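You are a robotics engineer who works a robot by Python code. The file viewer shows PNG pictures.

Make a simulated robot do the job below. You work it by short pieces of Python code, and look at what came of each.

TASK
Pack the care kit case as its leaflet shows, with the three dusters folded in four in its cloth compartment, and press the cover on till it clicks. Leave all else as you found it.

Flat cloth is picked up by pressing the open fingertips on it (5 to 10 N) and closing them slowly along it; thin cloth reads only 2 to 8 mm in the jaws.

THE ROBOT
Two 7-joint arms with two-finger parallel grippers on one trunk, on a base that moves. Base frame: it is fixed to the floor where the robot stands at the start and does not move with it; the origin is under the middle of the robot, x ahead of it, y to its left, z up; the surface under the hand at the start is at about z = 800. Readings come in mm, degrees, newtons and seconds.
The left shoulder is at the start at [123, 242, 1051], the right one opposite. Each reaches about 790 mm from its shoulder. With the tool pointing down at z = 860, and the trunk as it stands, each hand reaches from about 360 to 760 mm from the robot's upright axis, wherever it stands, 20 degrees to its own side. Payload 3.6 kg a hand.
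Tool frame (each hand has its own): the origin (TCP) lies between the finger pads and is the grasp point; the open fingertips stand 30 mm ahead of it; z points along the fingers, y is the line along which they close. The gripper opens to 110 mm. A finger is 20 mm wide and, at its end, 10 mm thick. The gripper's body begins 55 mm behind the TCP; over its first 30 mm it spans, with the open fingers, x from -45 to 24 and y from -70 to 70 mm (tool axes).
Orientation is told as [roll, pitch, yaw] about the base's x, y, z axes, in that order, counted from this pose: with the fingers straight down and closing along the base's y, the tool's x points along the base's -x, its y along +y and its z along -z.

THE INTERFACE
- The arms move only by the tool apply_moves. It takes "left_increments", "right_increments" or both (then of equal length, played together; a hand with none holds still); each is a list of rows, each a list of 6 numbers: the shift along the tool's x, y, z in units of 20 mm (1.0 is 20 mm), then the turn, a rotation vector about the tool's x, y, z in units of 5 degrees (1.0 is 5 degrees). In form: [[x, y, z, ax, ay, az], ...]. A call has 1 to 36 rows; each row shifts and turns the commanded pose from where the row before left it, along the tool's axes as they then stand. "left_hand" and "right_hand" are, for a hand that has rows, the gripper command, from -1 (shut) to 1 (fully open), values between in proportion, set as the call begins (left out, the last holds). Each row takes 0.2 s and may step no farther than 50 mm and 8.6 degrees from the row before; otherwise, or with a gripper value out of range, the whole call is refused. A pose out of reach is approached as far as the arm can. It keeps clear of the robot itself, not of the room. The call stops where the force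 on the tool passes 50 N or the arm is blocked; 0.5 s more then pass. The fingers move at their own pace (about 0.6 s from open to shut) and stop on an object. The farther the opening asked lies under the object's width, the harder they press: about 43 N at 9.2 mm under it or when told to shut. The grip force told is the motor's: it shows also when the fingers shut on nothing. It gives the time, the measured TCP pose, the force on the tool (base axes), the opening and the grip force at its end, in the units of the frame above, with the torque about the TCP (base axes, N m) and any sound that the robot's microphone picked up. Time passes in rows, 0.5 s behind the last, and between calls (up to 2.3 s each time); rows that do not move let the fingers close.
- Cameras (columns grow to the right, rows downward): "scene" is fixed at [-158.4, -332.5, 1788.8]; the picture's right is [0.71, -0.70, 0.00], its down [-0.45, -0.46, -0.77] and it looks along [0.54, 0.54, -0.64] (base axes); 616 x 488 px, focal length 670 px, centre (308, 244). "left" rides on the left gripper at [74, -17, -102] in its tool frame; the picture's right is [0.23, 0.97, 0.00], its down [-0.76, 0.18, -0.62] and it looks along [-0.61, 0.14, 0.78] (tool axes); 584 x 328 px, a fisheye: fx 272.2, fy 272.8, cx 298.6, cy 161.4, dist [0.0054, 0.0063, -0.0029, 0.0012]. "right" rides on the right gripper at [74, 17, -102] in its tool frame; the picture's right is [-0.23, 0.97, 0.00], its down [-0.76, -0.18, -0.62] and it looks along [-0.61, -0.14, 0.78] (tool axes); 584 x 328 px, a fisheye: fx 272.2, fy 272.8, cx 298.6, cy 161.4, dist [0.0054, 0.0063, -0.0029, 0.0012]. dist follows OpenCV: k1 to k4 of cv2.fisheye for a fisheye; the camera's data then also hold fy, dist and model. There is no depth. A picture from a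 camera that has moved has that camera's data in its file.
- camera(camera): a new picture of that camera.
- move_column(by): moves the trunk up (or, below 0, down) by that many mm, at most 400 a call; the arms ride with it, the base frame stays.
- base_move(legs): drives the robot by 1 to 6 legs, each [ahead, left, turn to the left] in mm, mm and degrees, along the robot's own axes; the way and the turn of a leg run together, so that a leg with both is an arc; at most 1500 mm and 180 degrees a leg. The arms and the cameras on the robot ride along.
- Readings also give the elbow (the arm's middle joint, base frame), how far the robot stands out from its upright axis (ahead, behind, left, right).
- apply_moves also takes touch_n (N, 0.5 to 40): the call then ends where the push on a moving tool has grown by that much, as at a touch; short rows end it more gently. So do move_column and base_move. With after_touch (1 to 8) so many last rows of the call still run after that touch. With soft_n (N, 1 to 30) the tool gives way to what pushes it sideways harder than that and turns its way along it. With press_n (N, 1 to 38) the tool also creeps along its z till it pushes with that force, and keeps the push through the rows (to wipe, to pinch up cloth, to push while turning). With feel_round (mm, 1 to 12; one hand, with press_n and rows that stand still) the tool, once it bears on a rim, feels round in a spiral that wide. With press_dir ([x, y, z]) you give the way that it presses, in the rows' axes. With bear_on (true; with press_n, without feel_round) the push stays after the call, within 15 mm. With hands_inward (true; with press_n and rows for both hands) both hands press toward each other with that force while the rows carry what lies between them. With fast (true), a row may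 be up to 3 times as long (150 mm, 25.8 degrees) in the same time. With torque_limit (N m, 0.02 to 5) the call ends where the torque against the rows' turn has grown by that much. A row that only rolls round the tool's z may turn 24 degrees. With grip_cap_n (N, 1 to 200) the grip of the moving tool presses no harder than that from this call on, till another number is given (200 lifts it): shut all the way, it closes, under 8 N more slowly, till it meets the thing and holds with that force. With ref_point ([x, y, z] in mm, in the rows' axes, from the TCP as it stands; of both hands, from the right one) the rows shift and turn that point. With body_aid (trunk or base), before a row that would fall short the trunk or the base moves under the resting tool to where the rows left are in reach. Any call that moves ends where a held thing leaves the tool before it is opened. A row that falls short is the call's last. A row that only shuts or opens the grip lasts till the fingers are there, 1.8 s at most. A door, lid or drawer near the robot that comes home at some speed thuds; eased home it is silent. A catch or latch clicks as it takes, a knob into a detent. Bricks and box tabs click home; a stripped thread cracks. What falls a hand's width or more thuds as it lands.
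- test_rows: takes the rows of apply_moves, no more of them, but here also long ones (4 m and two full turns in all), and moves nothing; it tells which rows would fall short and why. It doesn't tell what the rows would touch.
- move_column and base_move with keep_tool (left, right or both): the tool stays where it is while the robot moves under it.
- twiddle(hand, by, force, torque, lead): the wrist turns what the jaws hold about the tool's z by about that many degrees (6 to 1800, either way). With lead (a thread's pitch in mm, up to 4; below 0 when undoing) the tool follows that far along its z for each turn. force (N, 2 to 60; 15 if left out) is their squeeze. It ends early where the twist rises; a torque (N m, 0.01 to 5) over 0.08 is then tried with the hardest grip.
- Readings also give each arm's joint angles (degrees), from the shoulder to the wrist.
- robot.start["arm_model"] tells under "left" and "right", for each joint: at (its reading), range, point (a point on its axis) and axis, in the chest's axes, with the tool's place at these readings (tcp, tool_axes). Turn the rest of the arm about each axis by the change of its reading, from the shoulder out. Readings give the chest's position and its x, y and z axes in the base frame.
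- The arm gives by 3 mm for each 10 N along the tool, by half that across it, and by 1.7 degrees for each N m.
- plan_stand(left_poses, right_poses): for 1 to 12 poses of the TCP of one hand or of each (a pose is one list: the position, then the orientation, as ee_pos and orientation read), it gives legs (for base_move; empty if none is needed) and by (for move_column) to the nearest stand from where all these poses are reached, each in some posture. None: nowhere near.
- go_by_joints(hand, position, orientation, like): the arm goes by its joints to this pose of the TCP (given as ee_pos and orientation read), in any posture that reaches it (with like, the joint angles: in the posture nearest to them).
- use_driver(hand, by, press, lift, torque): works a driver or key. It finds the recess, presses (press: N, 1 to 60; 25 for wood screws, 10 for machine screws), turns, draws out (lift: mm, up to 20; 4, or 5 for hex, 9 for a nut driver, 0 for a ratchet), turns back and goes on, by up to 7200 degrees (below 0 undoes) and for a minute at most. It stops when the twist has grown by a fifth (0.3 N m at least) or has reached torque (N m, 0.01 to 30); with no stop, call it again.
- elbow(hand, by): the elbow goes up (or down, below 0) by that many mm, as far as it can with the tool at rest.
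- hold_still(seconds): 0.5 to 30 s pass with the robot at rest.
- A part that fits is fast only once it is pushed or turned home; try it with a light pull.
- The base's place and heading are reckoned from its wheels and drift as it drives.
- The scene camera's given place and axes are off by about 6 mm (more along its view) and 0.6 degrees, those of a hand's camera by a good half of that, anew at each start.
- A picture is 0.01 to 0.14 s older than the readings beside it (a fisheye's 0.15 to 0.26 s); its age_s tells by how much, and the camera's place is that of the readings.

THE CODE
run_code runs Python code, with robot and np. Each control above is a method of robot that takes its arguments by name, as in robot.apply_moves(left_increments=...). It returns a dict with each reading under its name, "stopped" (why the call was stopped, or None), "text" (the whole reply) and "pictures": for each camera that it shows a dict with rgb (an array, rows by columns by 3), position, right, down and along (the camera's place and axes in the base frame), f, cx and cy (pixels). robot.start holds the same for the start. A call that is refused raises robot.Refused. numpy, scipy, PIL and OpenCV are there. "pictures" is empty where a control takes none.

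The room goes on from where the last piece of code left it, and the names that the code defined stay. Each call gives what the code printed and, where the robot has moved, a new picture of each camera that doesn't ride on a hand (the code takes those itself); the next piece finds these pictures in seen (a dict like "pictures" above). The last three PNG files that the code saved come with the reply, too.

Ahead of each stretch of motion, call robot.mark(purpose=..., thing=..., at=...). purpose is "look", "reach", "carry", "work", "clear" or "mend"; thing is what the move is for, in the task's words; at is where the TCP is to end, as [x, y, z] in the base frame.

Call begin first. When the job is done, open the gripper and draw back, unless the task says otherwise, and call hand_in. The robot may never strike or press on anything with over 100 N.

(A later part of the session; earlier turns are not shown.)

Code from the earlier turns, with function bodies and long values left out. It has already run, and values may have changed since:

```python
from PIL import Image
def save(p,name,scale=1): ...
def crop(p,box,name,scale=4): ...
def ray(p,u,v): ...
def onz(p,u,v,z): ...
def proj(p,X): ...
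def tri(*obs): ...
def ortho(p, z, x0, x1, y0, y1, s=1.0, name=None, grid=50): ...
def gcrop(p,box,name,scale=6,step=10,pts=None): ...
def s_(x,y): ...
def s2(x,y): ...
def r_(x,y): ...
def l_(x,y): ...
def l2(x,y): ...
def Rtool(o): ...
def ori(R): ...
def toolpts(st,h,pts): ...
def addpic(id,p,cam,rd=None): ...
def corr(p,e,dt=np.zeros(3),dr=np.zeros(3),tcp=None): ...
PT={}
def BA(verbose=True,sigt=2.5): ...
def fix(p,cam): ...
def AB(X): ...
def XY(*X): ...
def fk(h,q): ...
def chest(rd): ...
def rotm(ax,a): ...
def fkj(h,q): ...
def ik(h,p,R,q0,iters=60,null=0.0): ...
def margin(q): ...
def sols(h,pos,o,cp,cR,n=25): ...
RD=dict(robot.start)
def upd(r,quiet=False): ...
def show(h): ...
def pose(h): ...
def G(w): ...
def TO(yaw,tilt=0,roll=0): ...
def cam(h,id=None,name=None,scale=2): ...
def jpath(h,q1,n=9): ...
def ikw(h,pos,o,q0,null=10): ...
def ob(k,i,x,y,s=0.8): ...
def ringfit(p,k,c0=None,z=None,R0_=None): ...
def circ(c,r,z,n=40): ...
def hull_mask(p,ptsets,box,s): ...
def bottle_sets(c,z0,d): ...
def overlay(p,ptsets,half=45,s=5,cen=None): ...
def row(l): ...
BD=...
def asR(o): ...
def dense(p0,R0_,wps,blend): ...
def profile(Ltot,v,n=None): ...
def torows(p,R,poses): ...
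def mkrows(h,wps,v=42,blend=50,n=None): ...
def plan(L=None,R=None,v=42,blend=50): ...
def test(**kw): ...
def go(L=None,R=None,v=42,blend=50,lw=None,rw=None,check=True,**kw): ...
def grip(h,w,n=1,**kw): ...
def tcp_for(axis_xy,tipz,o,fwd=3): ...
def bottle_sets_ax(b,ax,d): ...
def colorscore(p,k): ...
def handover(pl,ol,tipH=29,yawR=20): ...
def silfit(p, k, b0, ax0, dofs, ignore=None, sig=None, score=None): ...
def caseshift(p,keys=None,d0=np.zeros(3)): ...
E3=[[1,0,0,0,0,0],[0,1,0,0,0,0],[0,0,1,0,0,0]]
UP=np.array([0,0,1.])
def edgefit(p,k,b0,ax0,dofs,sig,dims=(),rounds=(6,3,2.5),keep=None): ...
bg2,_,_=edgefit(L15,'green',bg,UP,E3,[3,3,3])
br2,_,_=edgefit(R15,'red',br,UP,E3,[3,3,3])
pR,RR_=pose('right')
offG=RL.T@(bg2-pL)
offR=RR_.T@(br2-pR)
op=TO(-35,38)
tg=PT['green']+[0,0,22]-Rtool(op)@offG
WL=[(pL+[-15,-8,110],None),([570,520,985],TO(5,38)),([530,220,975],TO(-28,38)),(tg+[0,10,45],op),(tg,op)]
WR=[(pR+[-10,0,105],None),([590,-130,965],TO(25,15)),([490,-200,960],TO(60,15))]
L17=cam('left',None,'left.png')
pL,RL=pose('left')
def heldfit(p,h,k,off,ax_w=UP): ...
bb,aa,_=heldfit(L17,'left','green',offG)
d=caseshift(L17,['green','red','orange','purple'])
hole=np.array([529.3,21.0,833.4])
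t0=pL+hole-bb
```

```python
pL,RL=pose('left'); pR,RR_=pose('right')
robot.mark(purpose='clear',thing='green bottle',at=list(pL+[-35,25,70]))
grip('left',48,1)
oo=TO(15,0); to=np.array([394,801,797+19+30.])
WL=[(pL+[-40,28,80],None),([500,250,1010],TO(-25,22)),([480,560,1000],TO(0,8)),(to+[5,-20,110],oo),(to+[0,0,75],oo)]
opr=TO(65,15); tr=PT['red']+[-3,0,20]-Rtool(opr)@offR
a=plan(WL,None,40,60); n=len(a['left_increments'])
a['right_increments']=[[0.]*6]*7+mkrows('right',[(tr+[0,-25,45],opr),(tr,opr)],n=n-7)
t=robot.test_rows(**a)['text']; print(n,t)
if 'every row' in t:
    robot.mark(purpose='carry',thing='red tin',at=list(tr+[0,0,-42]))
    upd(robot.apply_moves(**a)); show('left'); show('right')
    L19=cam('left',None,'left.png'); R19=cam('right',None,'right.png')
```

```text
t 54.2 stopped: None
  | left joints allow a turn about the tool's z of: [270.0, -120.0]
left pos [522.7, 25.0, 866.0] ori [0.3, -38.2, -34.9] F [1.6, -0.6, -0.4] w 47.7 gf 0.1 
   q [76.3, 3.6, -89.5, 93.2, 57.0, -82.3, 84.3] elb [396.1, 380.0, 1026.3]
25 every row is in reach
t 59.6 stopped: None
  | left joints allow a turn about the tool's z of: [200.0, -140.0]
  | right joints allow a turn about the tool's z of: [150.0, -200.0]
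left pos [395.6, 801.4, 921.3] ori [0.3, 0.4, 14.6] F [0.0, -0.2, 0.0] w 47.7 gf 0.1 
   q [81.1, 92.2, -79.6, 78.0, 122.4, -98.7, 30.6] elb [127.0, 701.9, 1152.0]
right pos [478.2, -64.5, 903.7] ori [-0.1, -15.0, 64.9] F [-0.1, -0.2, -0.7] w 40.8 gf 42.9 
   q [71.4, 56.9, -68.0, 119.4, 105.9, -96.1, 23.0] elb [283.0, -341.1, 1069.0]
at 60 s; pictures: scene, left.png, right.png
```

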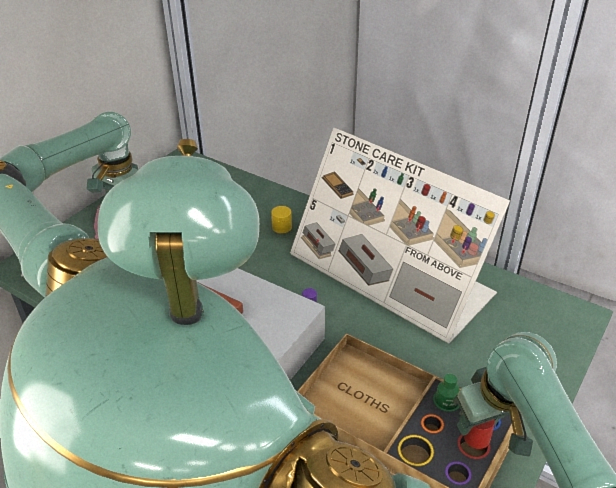

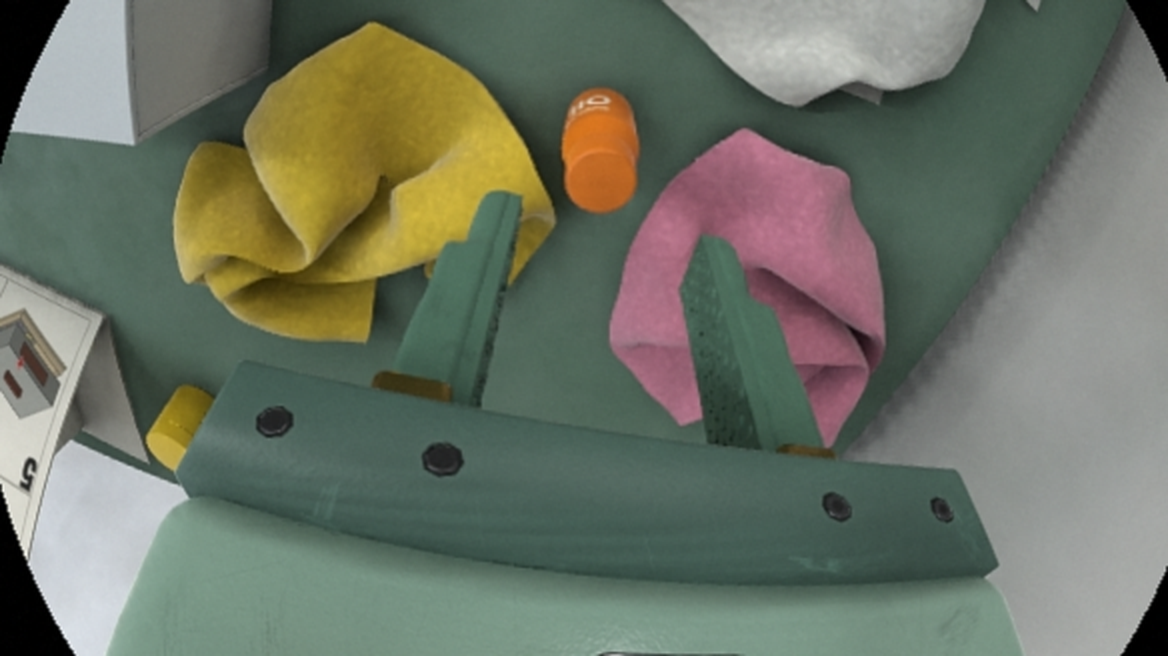

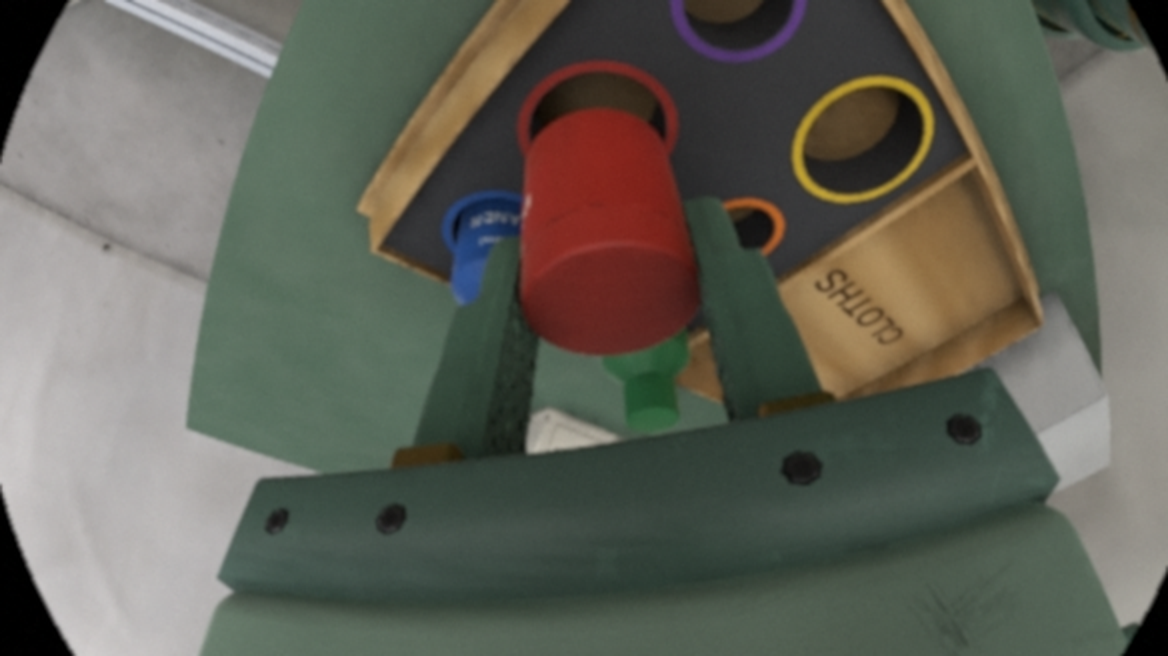

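```python
pL,RL=pose('left'); pR,RR_=pose('right')
bb,aa,_=heldfit(R19,'right','red',offR); print(RR_.T@(bb-pR),aa*100)
d=caseshift(R19,['yellow','red','purple'],[-3,0,-2]); print(d,PT['red']+d)
bo,_,bdo=edgefit(L19,'orange',np.array([394,801,798.]),UP,E3,[5,5,2],('h','hb','r','rc'))
Image.fromarray(np.hstack([overlay(R19,bottle_sets_ax(bb,aa,BD['red']),80,4),overlay(L19,bottle_sets_ax(bo,UP,bdo),40,8)])).save('a.png')
```

```text
red n 153 med 0.26 b [479.2 -65.  849.8] {} [ 0.9  0.3 -1.8 -1.2 -0.2]
[14.  -1.  52.1] [ -1.2  -0.2 100. ]
{'yellow': (array([403.7,  -0.5, 827.2]), np.float64(26.87), 60), 'red': (array([479. , -62.3, 827.2]), np.float64(24.34), 32), 'purple': (array([418.3, -74.1, 827.1]), np.float64(18.65), 30)} res [-0.1 -0.  -0.1  0.1  0.1  0.   0.1 -0.   0.1]
[-4.7  2.3 -1.1] [478.5 -62.6 827.2]
orange n 65 med 0.22 b [389.4 797.  798.2] {'h': np.float64(65.5), 'hb': np.float64(38.7), 'r': np.float64(13.8), 'rc': np.float64(11.3)} [-4.6 -4.   0.2  3.5 -0.3  0.3  0.8]
at 60 s; pictures: a.png
```

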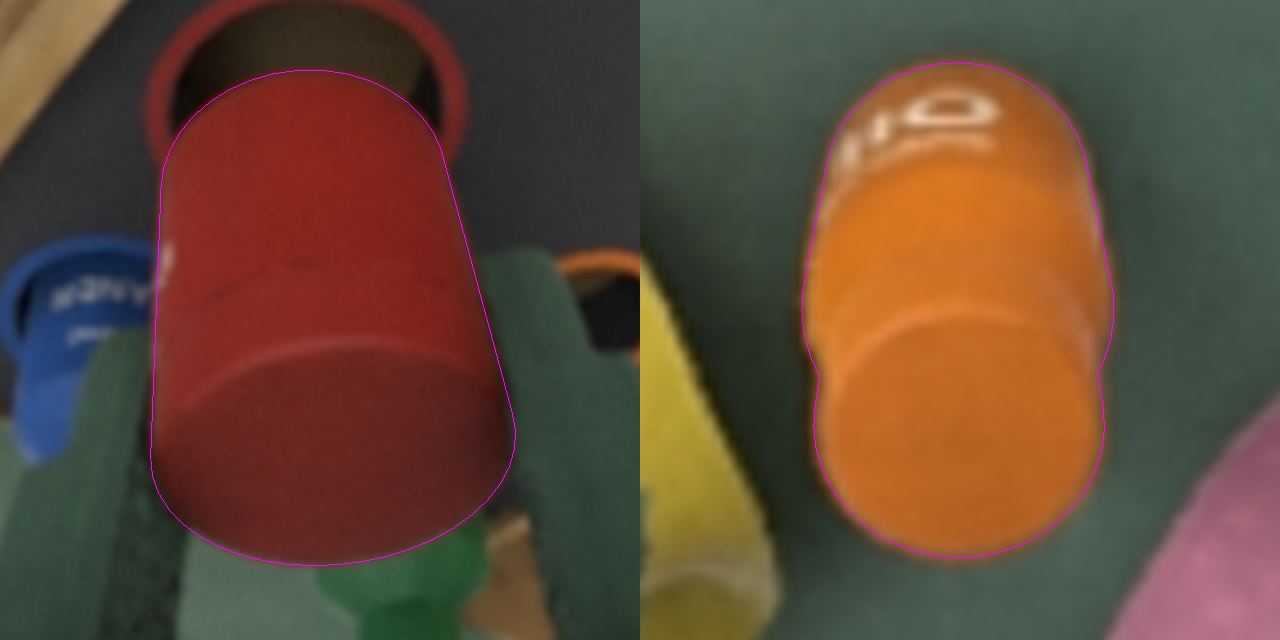

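```python
BD['orange']=bdo
hole=np.array([478.8,-62.5,827.2]); t0=pR+hole-bb
robot.mark(purpose='carry',thing='red tin',at=list(t0+[0,0,-22]))
r=go(R=[(t0+[0,0,8],None),(t0+[0,0,-22],None)],v=8,blend=8,touch_n=7)
R20=cam('right',None,'right.png'); print(t0)
```

```text
t 62.4 stopped: stopped in row 8 (right hand): the force on the tool changed by as much as was asked; the commanded pose now lies on the row's line, as far along as the tool got
  | right joints allow a turn about the tool's z of: [150.0, -190.0]
  | stopped in row 8 (right hand): the force on the tool changed by as much as was asked; the commanded pose now lies on the row's line, as far along as the tool got
right pos [478.2, -62.8, 863.1] ori [-0.1, -15.1, 64.9] F [0.3, -0.5, 2.2] w 40.8 gf 42.7 
   q [66.0, 55.6, -68.9, 117.0, 98.8, -91.2, 19.6] elb [279.0, -335.8, 1049.9]
[477.8 -62.  881.1]
at 62 s; pictures: scene, right.png
```

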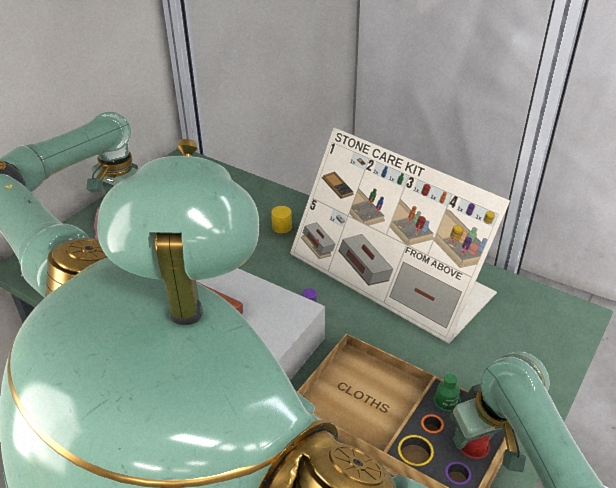

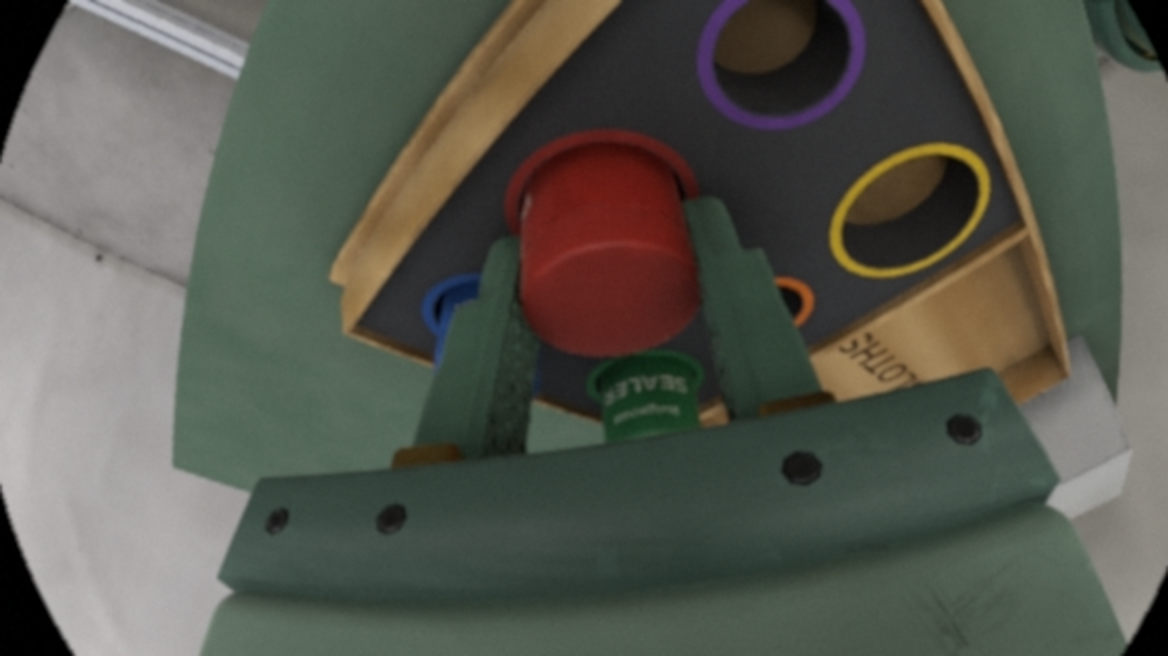

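```python
pR,RR_=pose('right')
robot.mark(purpose='clear',thing='red tin',at=[480,-230,1000])
grip('right',49,1)
oo=TO(15,0); to=np.array([bo[0]+0.3,bo[1]-1,bo[2]+19+30])
robot.mark(purpose='reach',thing='orange bottle',at=list(to))
go(L=[(to+[0,0,50],oo),(to,oo)],R=[(pR+[0,-6,85],None),([470,-240,1000],TO(50,15))],v=32,blend=30)
L21=cam('left')
bo2,_,_=edgefit(L21,'orange',bo,UP,E3,[3,3,3]); p,R=pose('left'); print(R.T@(bo2-p))
Image.fromarray(overlay(L21,bottle_sets_ax(bo2,UP,bdo),100,4)).save('a.png')
```

```text
t 62.9 stopped: None
  | right joints allow a turn about the tool's z of: [150.0, -190.0]
right pos [477.9, -63.6, 862.5] ori [0.0, -15.0, 64.9] F [0.0, -0.3, -0.2] w 48.9 gf 0.0 
   q [65.9, 55.7, -68.9, 117.0, 98.8, -91.2, 19.5] elb [279.0, -335.8, 1049.9]
t 65.5 stopped: None
  | left joints allow a turn about the tool's z of: [190.0, -140.0]
  | right joints allow a turn about the tool's z of: [160.0, -220.0]
left pos [389.9, 796.3, 847.3] ori [-0.1, 0.2, 15.1] F [0.2, -0.4, 0.1] w 47.7 gf 0.0 
   q [73.6, 89.9, -85.7, 76.5, 118.7, -81.0, 23.7] elb [137.0, 701.1, 1141.0]
right pos [469.5, -240.0, 1000.5] ori [0.0, -15.3, 50.4] F [0.2, -0.3, 0.0] w 48.9 gf 0.1 
   q [78.1, 82.0, -59.9, 113.5, 127.1, -101.5, 11.9] elb [178.1, -398.9, 1140.0]
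orange n 114 med 0.26 b [390.7 796.6 801.5] {} [ 1.2 -0.3  3.3]
[-1.   0.2 45.7]
at 66 s; pictures: scene, a.png
```

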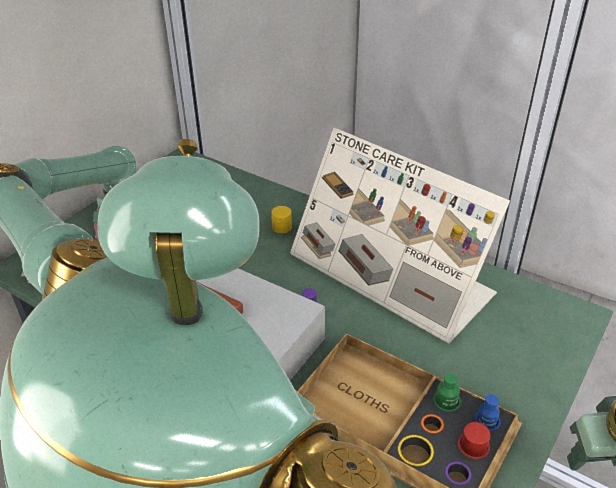

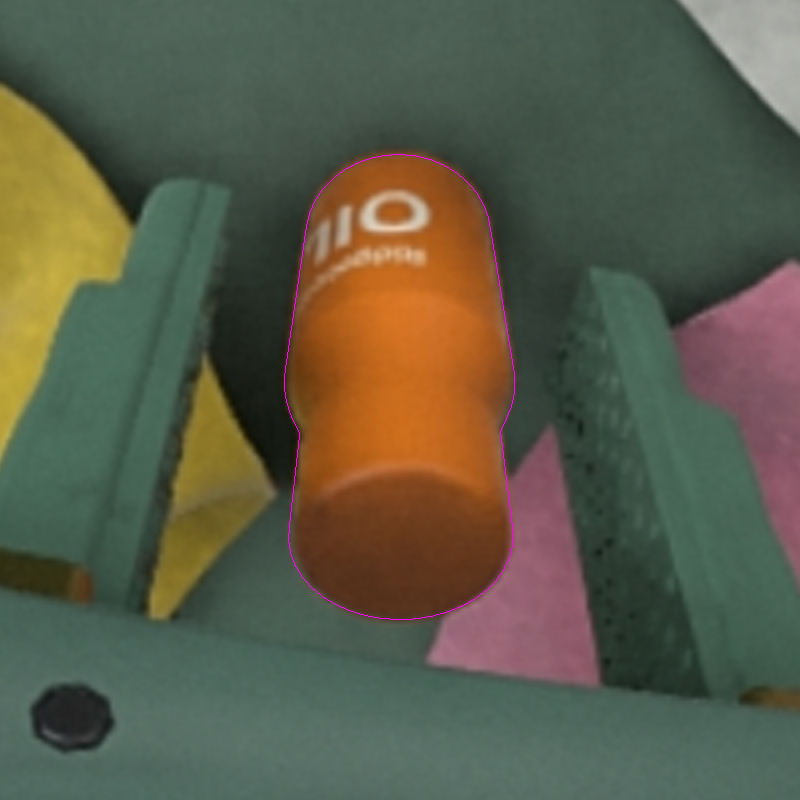

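```python
grip('left',0,3)
pL,RL=pose('left'); offO=RL.T@(bo2-pL)
op=TO(5,0); tg=PT['orange']+[2,0,26]-Rtool(op)@offO
WL=[(pL+[5,-5,130],None),([500,560,1000],TO(10,0)),([500,220,1000],op),(tg+[0,5,70],op),(tg,op)]
robot.mark(purpose='carry',thing='orange bottle',at=list(tg+[0,0,-40]))
go(L=WL,v=42,blend=60)
L22=cam('left',None,'left.png')
pL,RL=pose('left')
bb,aa,_=heldfit(L22,'left','orange',offO); print(RL.T@(bb-pL),aa*100)
d=caseshift(L22,['yellow','orange','purple'],[2,0,3]); print(d,PT['orange']+d)
```

```text
t 66.5 stopped: None
  | left joints allow a turn about the tool's z of: [190.0, -140.0]
left pos [390.0, 795.6, 847.7] ori [0.1, -0.1, 15.1] F [-0.3, -0.2, 1.7] w 25.5 gf 43.0 
   q [73.5, 90.1, -85.7, 76.9, 118.3, -80.7, 24.0] elb [136.0, 701.8, 1142.0]
t 72.5 stopped: None
  | left joints allow a turn about the tool's z of: [300.0, -70.0]
left pos [469.1, 7.3, 901.2] ori [-0.1, 0.2, 4.9] F [0.1, -0.3, -0.5] w 25.2 gf 42.9 
   q [90.4, -13.2, -89.6, 69.0, 114.8, -108.0, 121.7] elb [402.2, 289.1, 1101.9]
orange n 108 med 0.48 b [470.2   8.5 850.1] {} [-0.6  0.5  4.9  5.   1.4]
[-1.4  1.2 51.1] [  5.    1.4 100. ]
{'yellow': (array([408. ,  -3.8, 828.4]), np.float64(27.56), 30), 'orange': (array([469.2,   8.4, 828.3]), np.float64(16.86), 41)} res [ 0.1 -0.1  0.2 -0.   0.1 -0.1]
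[-0.9 -0.6  2. ] [468.5   8.  830.3]
at 73 s; pictures: scene, left.png
```

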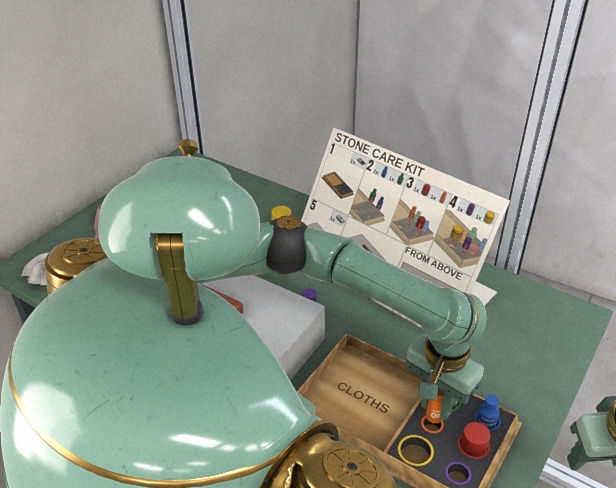

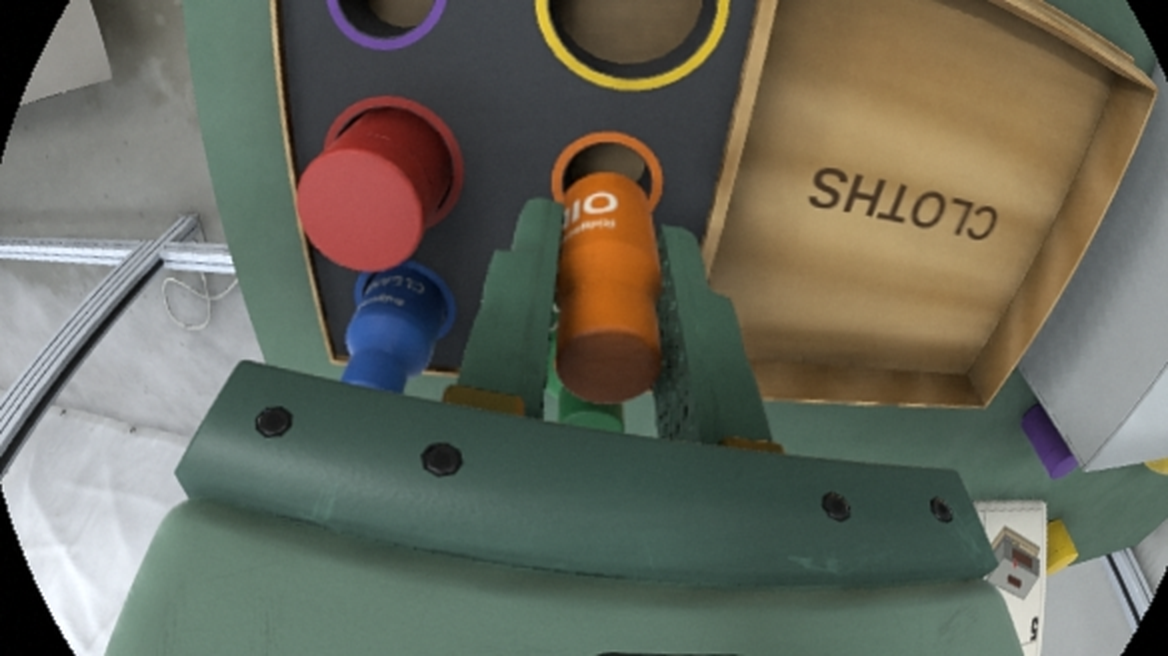

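```python
b1,a1,_=edgefit(L22,'orange',pL+RL@offO,UP,[[*RL[:,i],0,0,0] for i in range(3)],[3,3,3]); print(RL.T@(b1-pL))
Image.fromarray(np.hstack([gcrop(L21,(265,70,345,215),None,5),gcrop(L22,(265,70,345,215),None,5),overlay(L22,bottle_sets_ax(b1,UP,BD['orange']),72.5,5,cen=np.array([305.5,142.5]))[:725,160:560]])).save('a.png')
```

```text
orange n 91 med 0.41 b [472.4   9.2 850.6] {} [-2.8  0.9  4.4]
[-3.6  1.7 50.6]
at 73 s; pictures: a.png
```

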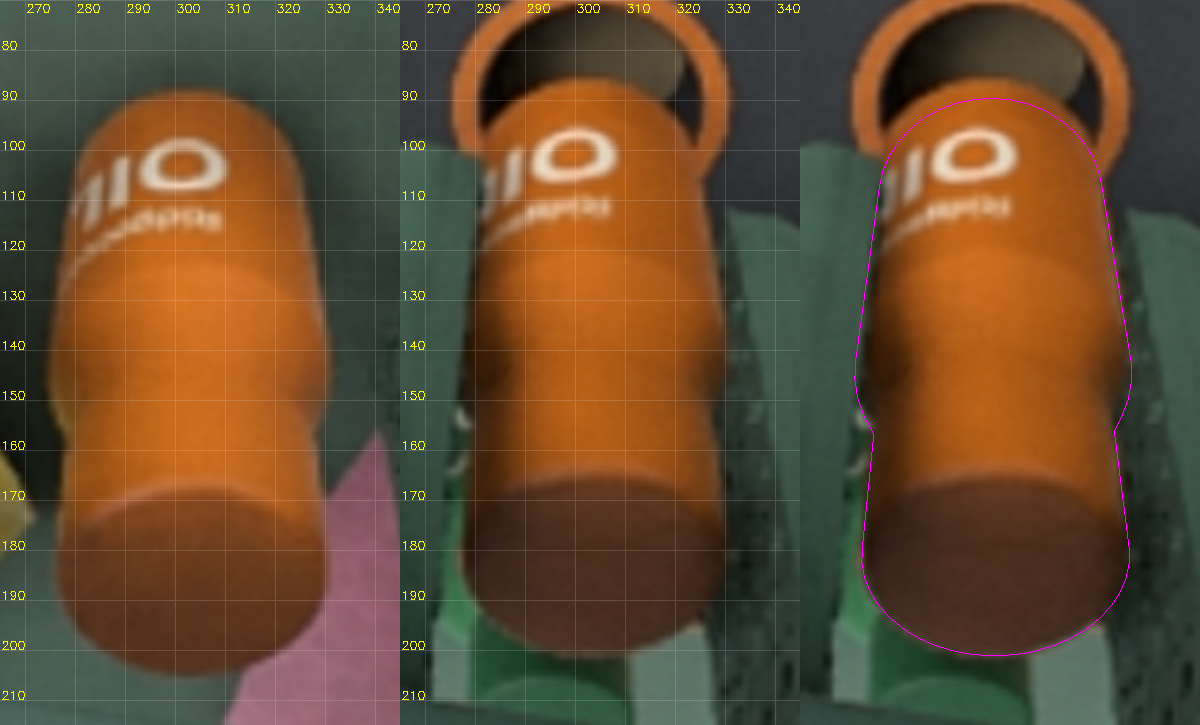

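```python
t1=np.array([pL[0]-0.6,pL[1]-0.1,861.5])
robot.mark(purpose='carry',thing='orange bottle',at=list(t1))
r=go(L=[(t1+[0,0,22],None),(t1,None)],v=8,blend=8,touch_n=7)
L23=cam('left',None,'left.png')
ql=RD['left_joint angles']
for pos,o in[([420,-72,855],TO(-50,15)),([420,-72,855],TO(-50,22)),([420,-72,920],TO(-50,22)),([405,0,855],TO(-40,20)),([690,615,855],TO(20,22))]:
    print(pos,o,ikw('left',pos,o,ql))
```

```text
t 74.8 stopped: None
  | left joints allow a turn about the tool's z of: [290.0, -70.0]
left pos [468.8, 7.5, 862.6] ori [-0.1, 0.2, 4.9] F [0.0, -0.7, 1.3] w 25.2 gf 43.0 
   q [85.9, -13.7, -91.4, 66.7, 109.4, -104.3, 118.6] elb [396.0, 286.9, 1077.9]
[420, -72, 855] [0, -15, -50] (array([ 76.2, -20.1, -88.1,  72.1,  85.2, -97.5,  71.5]), np.float64(0.0), 3, array([ 368.2,  254.4, 1038.1]))
[420, -72, 855] [0, -22, -50] (array([ 73.3, -16.6, -87.8,  79. ,  75.6, -94.1,  73.3]), np.float64(0.0), 6, array([ 369. ,  271.8, 1021.9]))
[420, -72, 920] [0, -22, -50] (array([ 86.5, -16.7, -88.4,  82.9,  88.2, -95. ,  78.7]), np.float64(0.0), 6, array([ 391.5,  271.2, 1084.1]))
[405, 0, 855] [0, -20, -40] (array([  75.9,   -5.6,  -91.2,   96.9,   80.1, -102. ,   94. ]), np.float64(0.0), 17, array([ 389.2,  329.1, 1024.9]))
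[690, 615, 855] [0, -22, 20] (array([ 75. ,  43.8, -62.7,  51.9,  82.7, -78.1,  49. ]), np.float64(0.0), 50, array([ 335.2,  586. , 1061. ]))
at 75 s; pictures: scene, left.png
```

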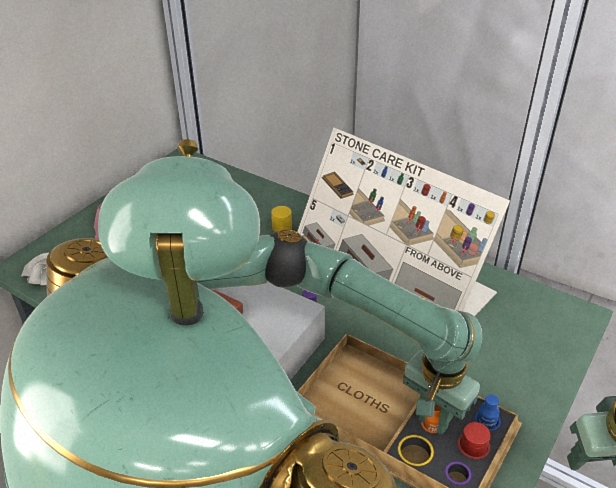

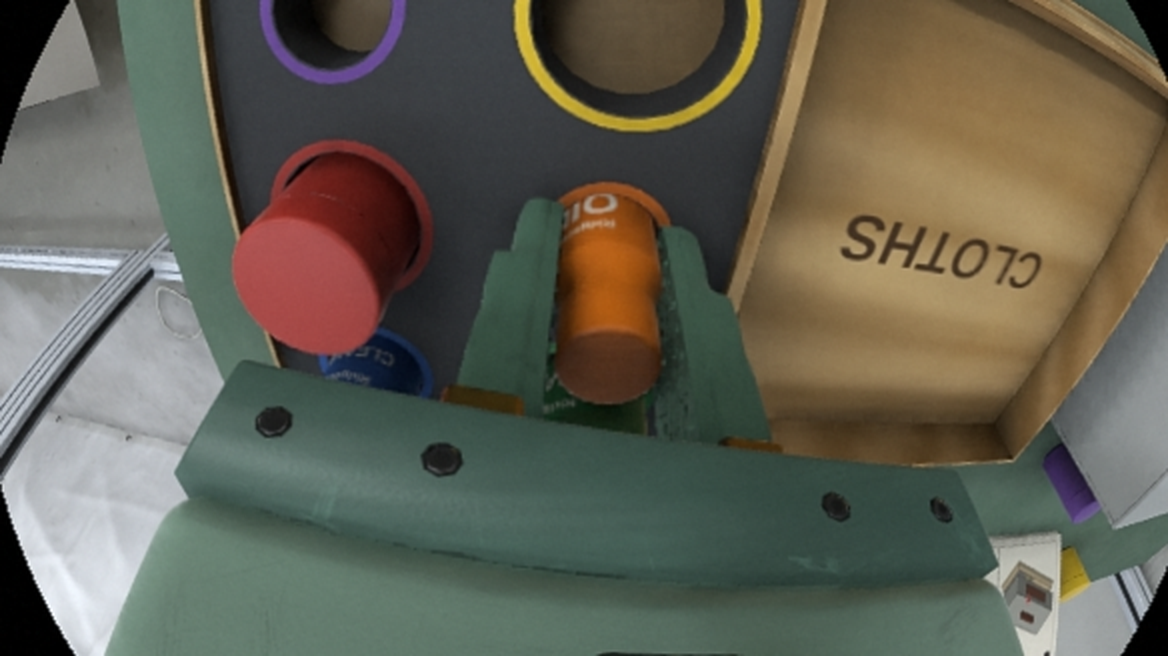

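```python
pL,RL=pose('left')
opu=TO(-50,16)
print(test(L=[(pL+[0,0,80],None),([420,-72,920],opu),([420,-72,855],opu)]))
robot.mark(purpose='clear',thing='orange bottle',at=list(pL+[0,0,80]))
grip('left',36,1)
tp=tcp_for(PT['purpletop'][:2]+[0,2],798+26,opu,fwd=4)
robot.mark(purpose='reach',thing='purple stick',at=list(tp))
p,R=pose('left'); WL=[(pL+[0,0,95],None),([520,200,970],TO(-30,10)),(tp+[0,-10,105],opu),(tp+[0,0,65],opu)]
rows=mkrows('left',WL,40,50); print(len(rows),robot.test_rows(left_increments=rows)['text'])
upd(robot.apply_moves(left_increments=rows)); show('left')
L24=cam('left',None,'left.png')
bp,_,bdp=edgefit(L24,'purple',np.array([540,371,799.]),UP,E3,[5,5,2],('h','r'))
br3,_,_=edgefit(L23,'red',PT['red']+[-1,0,-20],UP,E3,[2,2,8]); print('red bottom below foam',PT['red'][2]+1-br3[2])
```

```text
14 rows: every row is in reach
True
t 75.3 stopped: None
  | left joints allow a turn about the tool's z of: [290.0, -70.0]
left pos [468.4, 8.0, 862.6] ori [-0.2, 0.3, 4.9] F [0.5, 0.3, 1.6] w 36.0 gf 0.1 
   q [85.9, -13.5, -91.4, 67.0, 109.4, -104.2, 118.7] elb [397.2, 287.9, 1077.8]
15 every row is in reach
t 78.8 stopped: None
  | left joints allow a turn about the tool's z of: [210.0, -140.0]
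left pos [536.9, 373.9, 918.4] ori [0.3, -15.9, -50.2] F [1.0, -0.5, 0.1] w 36.3 gf 0.1 
   q [66.7, 50.2, -56.0, 108.9, 105.1, -105.2, 33.4] elb [300.0, 614.0, 1046.0]
purple n 73 med 0.25 b [540.7 373.5 799.3] {'h': np.float64(49.1), 'r': np.float64(15.0)} [0.7 2.5 0.3 2.1 0. ]
red n 103 med 0.44 b [483.7 -63.9 814.2] {} [1.5 1.  6. ]
red bottom below foam 15.04149560987696
at 79 s; pictures: scene, left.png
```

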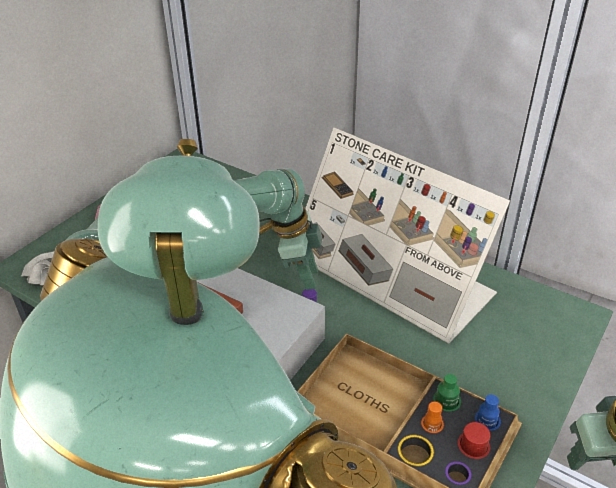

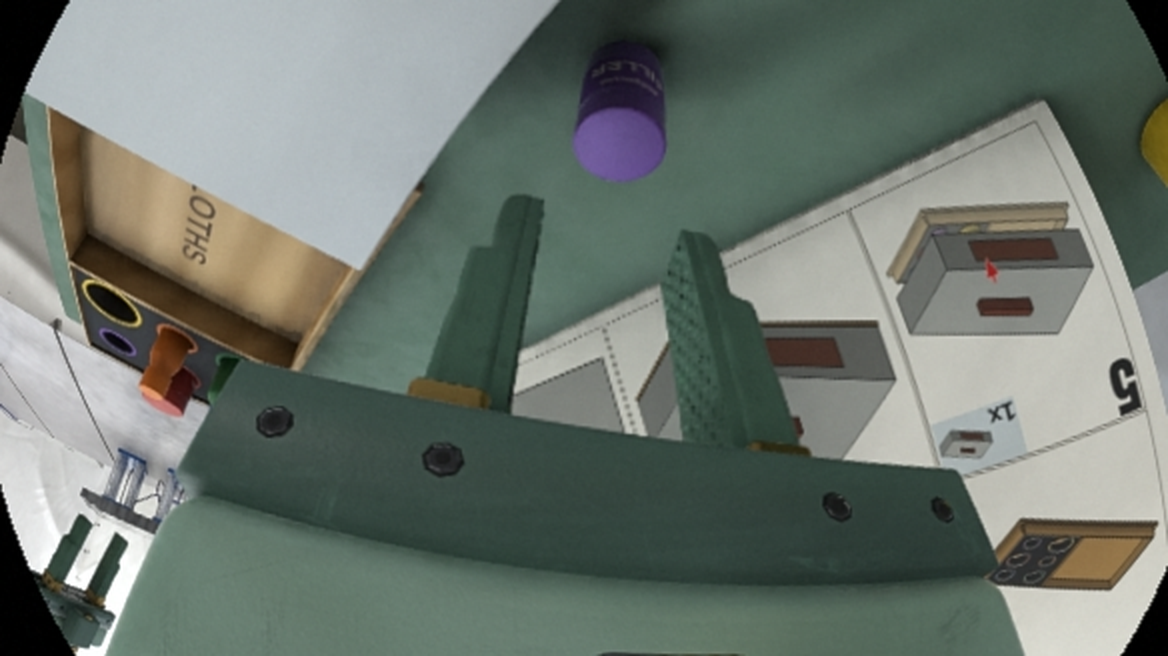

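```python
BD['purple']=bdp
tp=tcp_for(bp[:2]+[-.6,-.6],bp[2]+24,opu,fwd=3)
robot.mark(purpose='reach',thing='purple stick',at=list(tp))
go(L=[(tp,opu)],v=20,lw=48)
L25=cam('left',None,'left.png')
bp2,_,_=edgefit(L25,'purple',bp,UP,E3,[3,3,3]); p,R=pose('left'); print(R.T@(bp2-p),(p+30*R[:,2]-bp2))
```

```text
t 80.2 stopped: None
  | left joints allow a turn about the tool's z of: [200.0, -140.0]
left pos [536.5, 377.1, 851.8] ori [-0.2, -16.3, -50.0] F [0.9, -0.5, 0.0] w 48.3 gf 0.1 
   q [57.9, 49.1, -55.8, 105.1, 94.9, -96.0, 25.5] elb [285.1, 609.2, 1014.9]
purple n 113 med 0.26 b [540.4 373.8 798.2] {} [-0.3  0.3 -1.1]
[10.2  1.1 52.9] [ 1.4 -3.3 24.8]
at 80 s; pictures: scene, left.png
```

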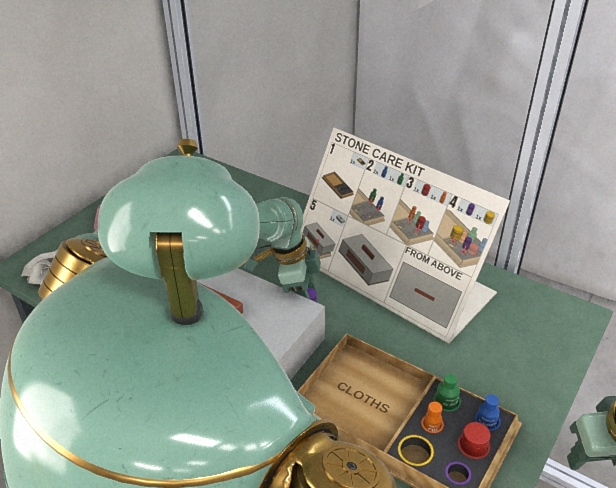

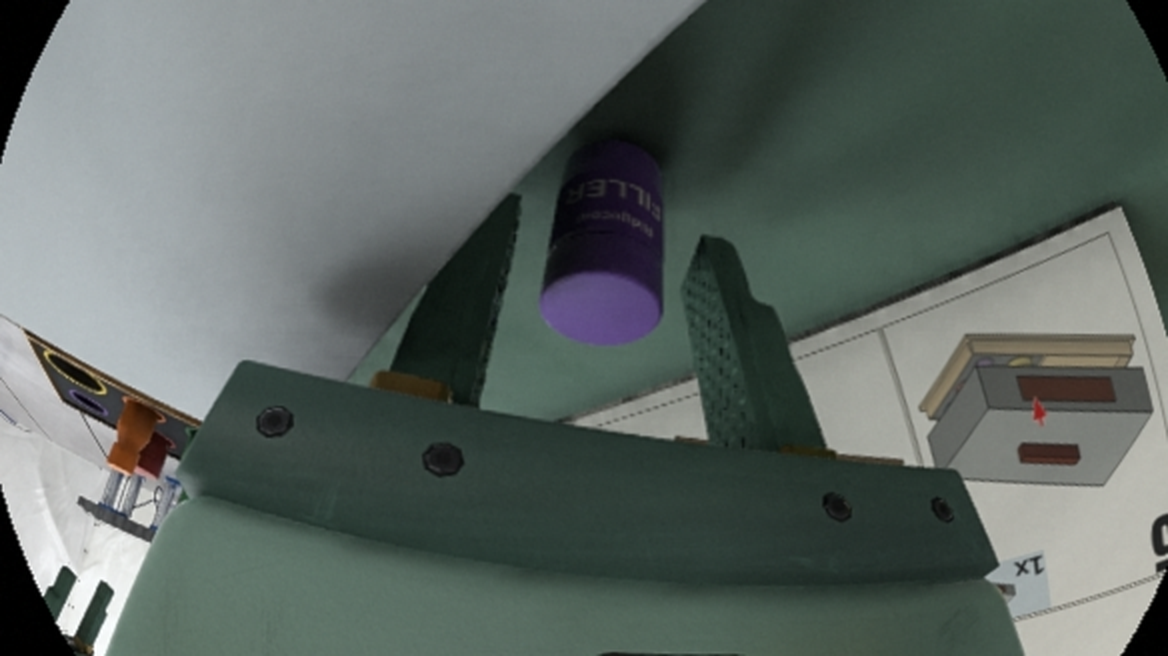

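```python
grip('left',0,3)
pL,RL=pose('left'); offP=RL.T@(bp2-pL)
tg=PT['purple']+[1,0,24]-Rtool(opu)@offP
WL=[(pL+[3,0,125],None),([480,120,975],opu),(tg+[-3,5,65],opu),(tg,opu)]
robot.mark(purpose='carry',thing='purple stick',at=list(tg+[0,0,-44]))
go(L=WL,v=40,blend=50)
L26=cam('left',None,'left.png')
pL,RL=pose('left')
bb,aa,_=heldfit(L26,'left','purple',offP); print(RL.T@(bb-pL),aa*100)
d=caseshift(L26,['yellow','purple'],[2,0,3]); print(d,PT['purple']+d)
Image.fromarray(overlay(L26,bottle_sets_ax(bb,aa,BD['purple']),80,5)).save('a.png')
```

```text
t 81.2 stopped: None
  | left joints allow a turn about the tool's z of: [200.0, -140.0]
left pos [537.4, 377.2, 852.1] ori [-0.3, -16.2, -50.0] F [1.1, -0.6, 0.0] w 28.8 gf 43.4 
   q [58.0, 49.0, -55.9, 105.0, 94.9, -96.1, 25.4] elb [286.2, 609.2, 1014.8]
t 85.4 stopped: None
  | left joints allow a turn about the tool's z of: [240.0, -90.0]
left pos [420.7, -75.0, 903.6] ori [0.2, -15.9, -49.9] F [0.8, -0.5, -0.5] w 28.8 gf 43.5 
   q [80.1, -20.5, -83.7, 75.2, 89.9, -104.1, 75.6] elb [374.9, 253.0, 1059.0]
purple n 110 med 0.28 b [425.4 -78.4 851.1] {} [-1.8  0.8 -1.   4.2 -0.1]
[ 8.9  1.2 52.1] [  4.2  -0.1 100. ]
{'yellow': (array([407.8,  -3.1, 829.2]), np.float64(26.89), 27), 'purple': (array([422.8, -76.6, 829.1]), np.float64(18.48), 44)} res [-0.2 -0.  -0.   0.1  0.  -0. ]
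[ 0.1 -0.2  0.9] [422.7 -76.6 829.1]
at 85 s; pictures: scene, left.png, a.png
```

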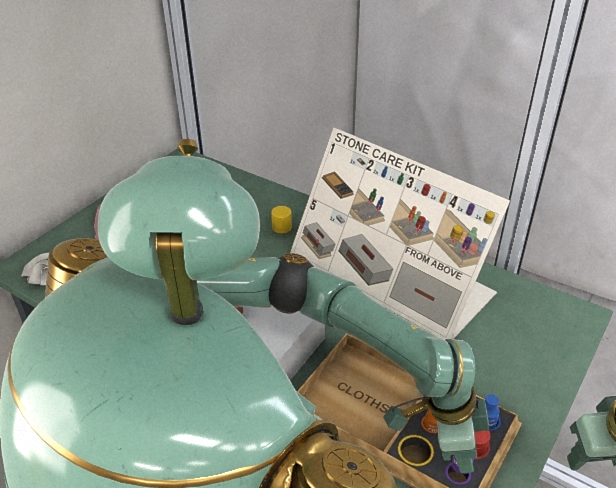

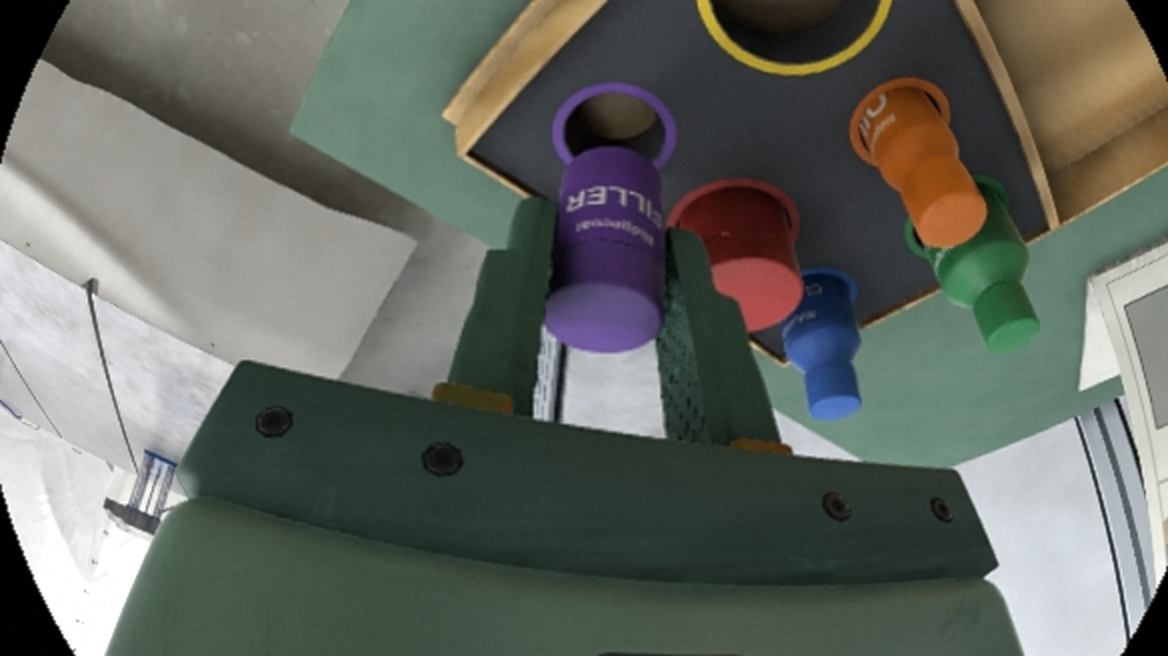

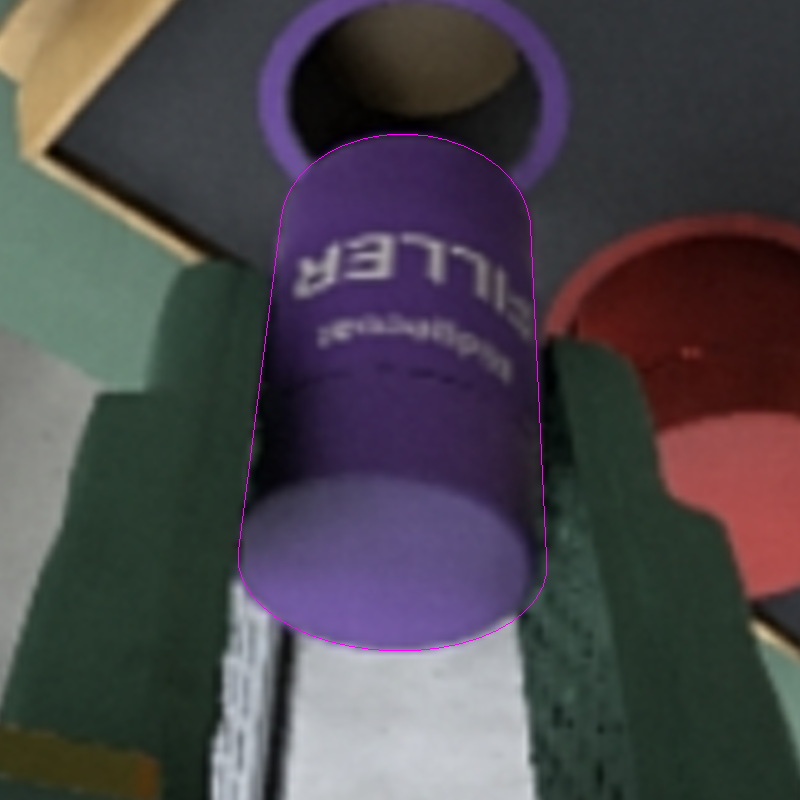

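```python
t0=pL+np.array([-2.2,1.3,829.1-851.1])
robot.mark(purpose='carry',thing='purple stick',at=list(t0+[0,0,-20]))
r=go(L=[(t0+[0,0,8],None),(t0+[0,0,-20],None)],v=8,blend=8,touch_n=7)
L27=cam('left',None,'left.png'); print(t0)
```

```text
t 88.2 stopped: stopped in row 8 (left hand): the force on the tool changed by as much as was asked; the commanded pose now lies on the row's line, as far along as the tool got
  | left joints allow a turn about the tool's z of: [240.0, -100.0]
  | stopped in row 8 (left hand): the force on the tool changed by as much as was asked; the commanded pose now lies on the row's line, as far along as the tool got
left pos [419.8, -73.6, 865.0] ori [0.1, -16.0, -49.8] F [0.8, -0.4, -0.4] w 28.8 gf 42.7 
   q [75.8, -20.0, -86.5, 73.5, 84.4, -99.4, 72.8] elb [368.0, 255.0, 1038.0]
[418.5 -73.7 881.6]
at 88 s; pictures: scene, left.png
```

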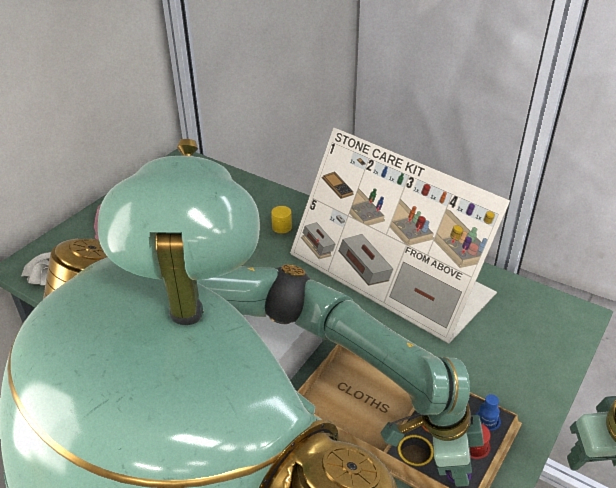

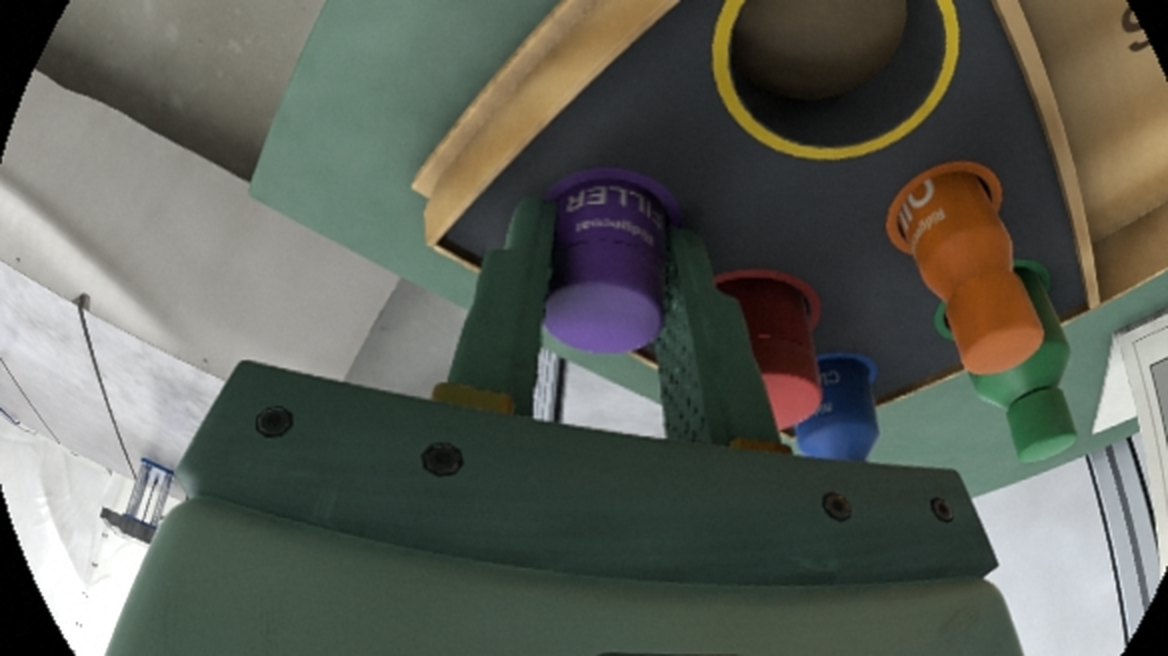

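```python
pL,RL=pose('left')
robot.mark(purpose='clear',thing='purple stick',at=list(pL+[0,0,80]))
grip('left',36,1)
L28=cam('left')
hc=PT['yellow']+d
ims=[gcrop(L27,(250,60,360,190),None,4),gcrop(L28,(250,60,360,190),None,4)]
pts=np.vstack([proj(L28,circ(hc,24.8,hc[2]-z,60)) for z in(15,20,25)])
ims.append(gcrop(L28,(350,0,490,130),None,4,pts=pts))
Image.fromarray(np.hstack(ims)).save('a.png')
```

```text
t 89.0 stopped: None
  | left joints allow a turn about the tool's z of: [240.0, -100.0]
left pos [419.4, -73.1, 864.6] ori [0.1, -15.9, -49.8] F [1.3, 0.2, 1.3] w 35.7 gf 0.0 
   q [75.8, -19.9, -86.5, 73.6, 84.4, -99.4, 72.9] elb [368.1, 256.1, 1038.0]
at 89 s; pictures: scene, a.png
```

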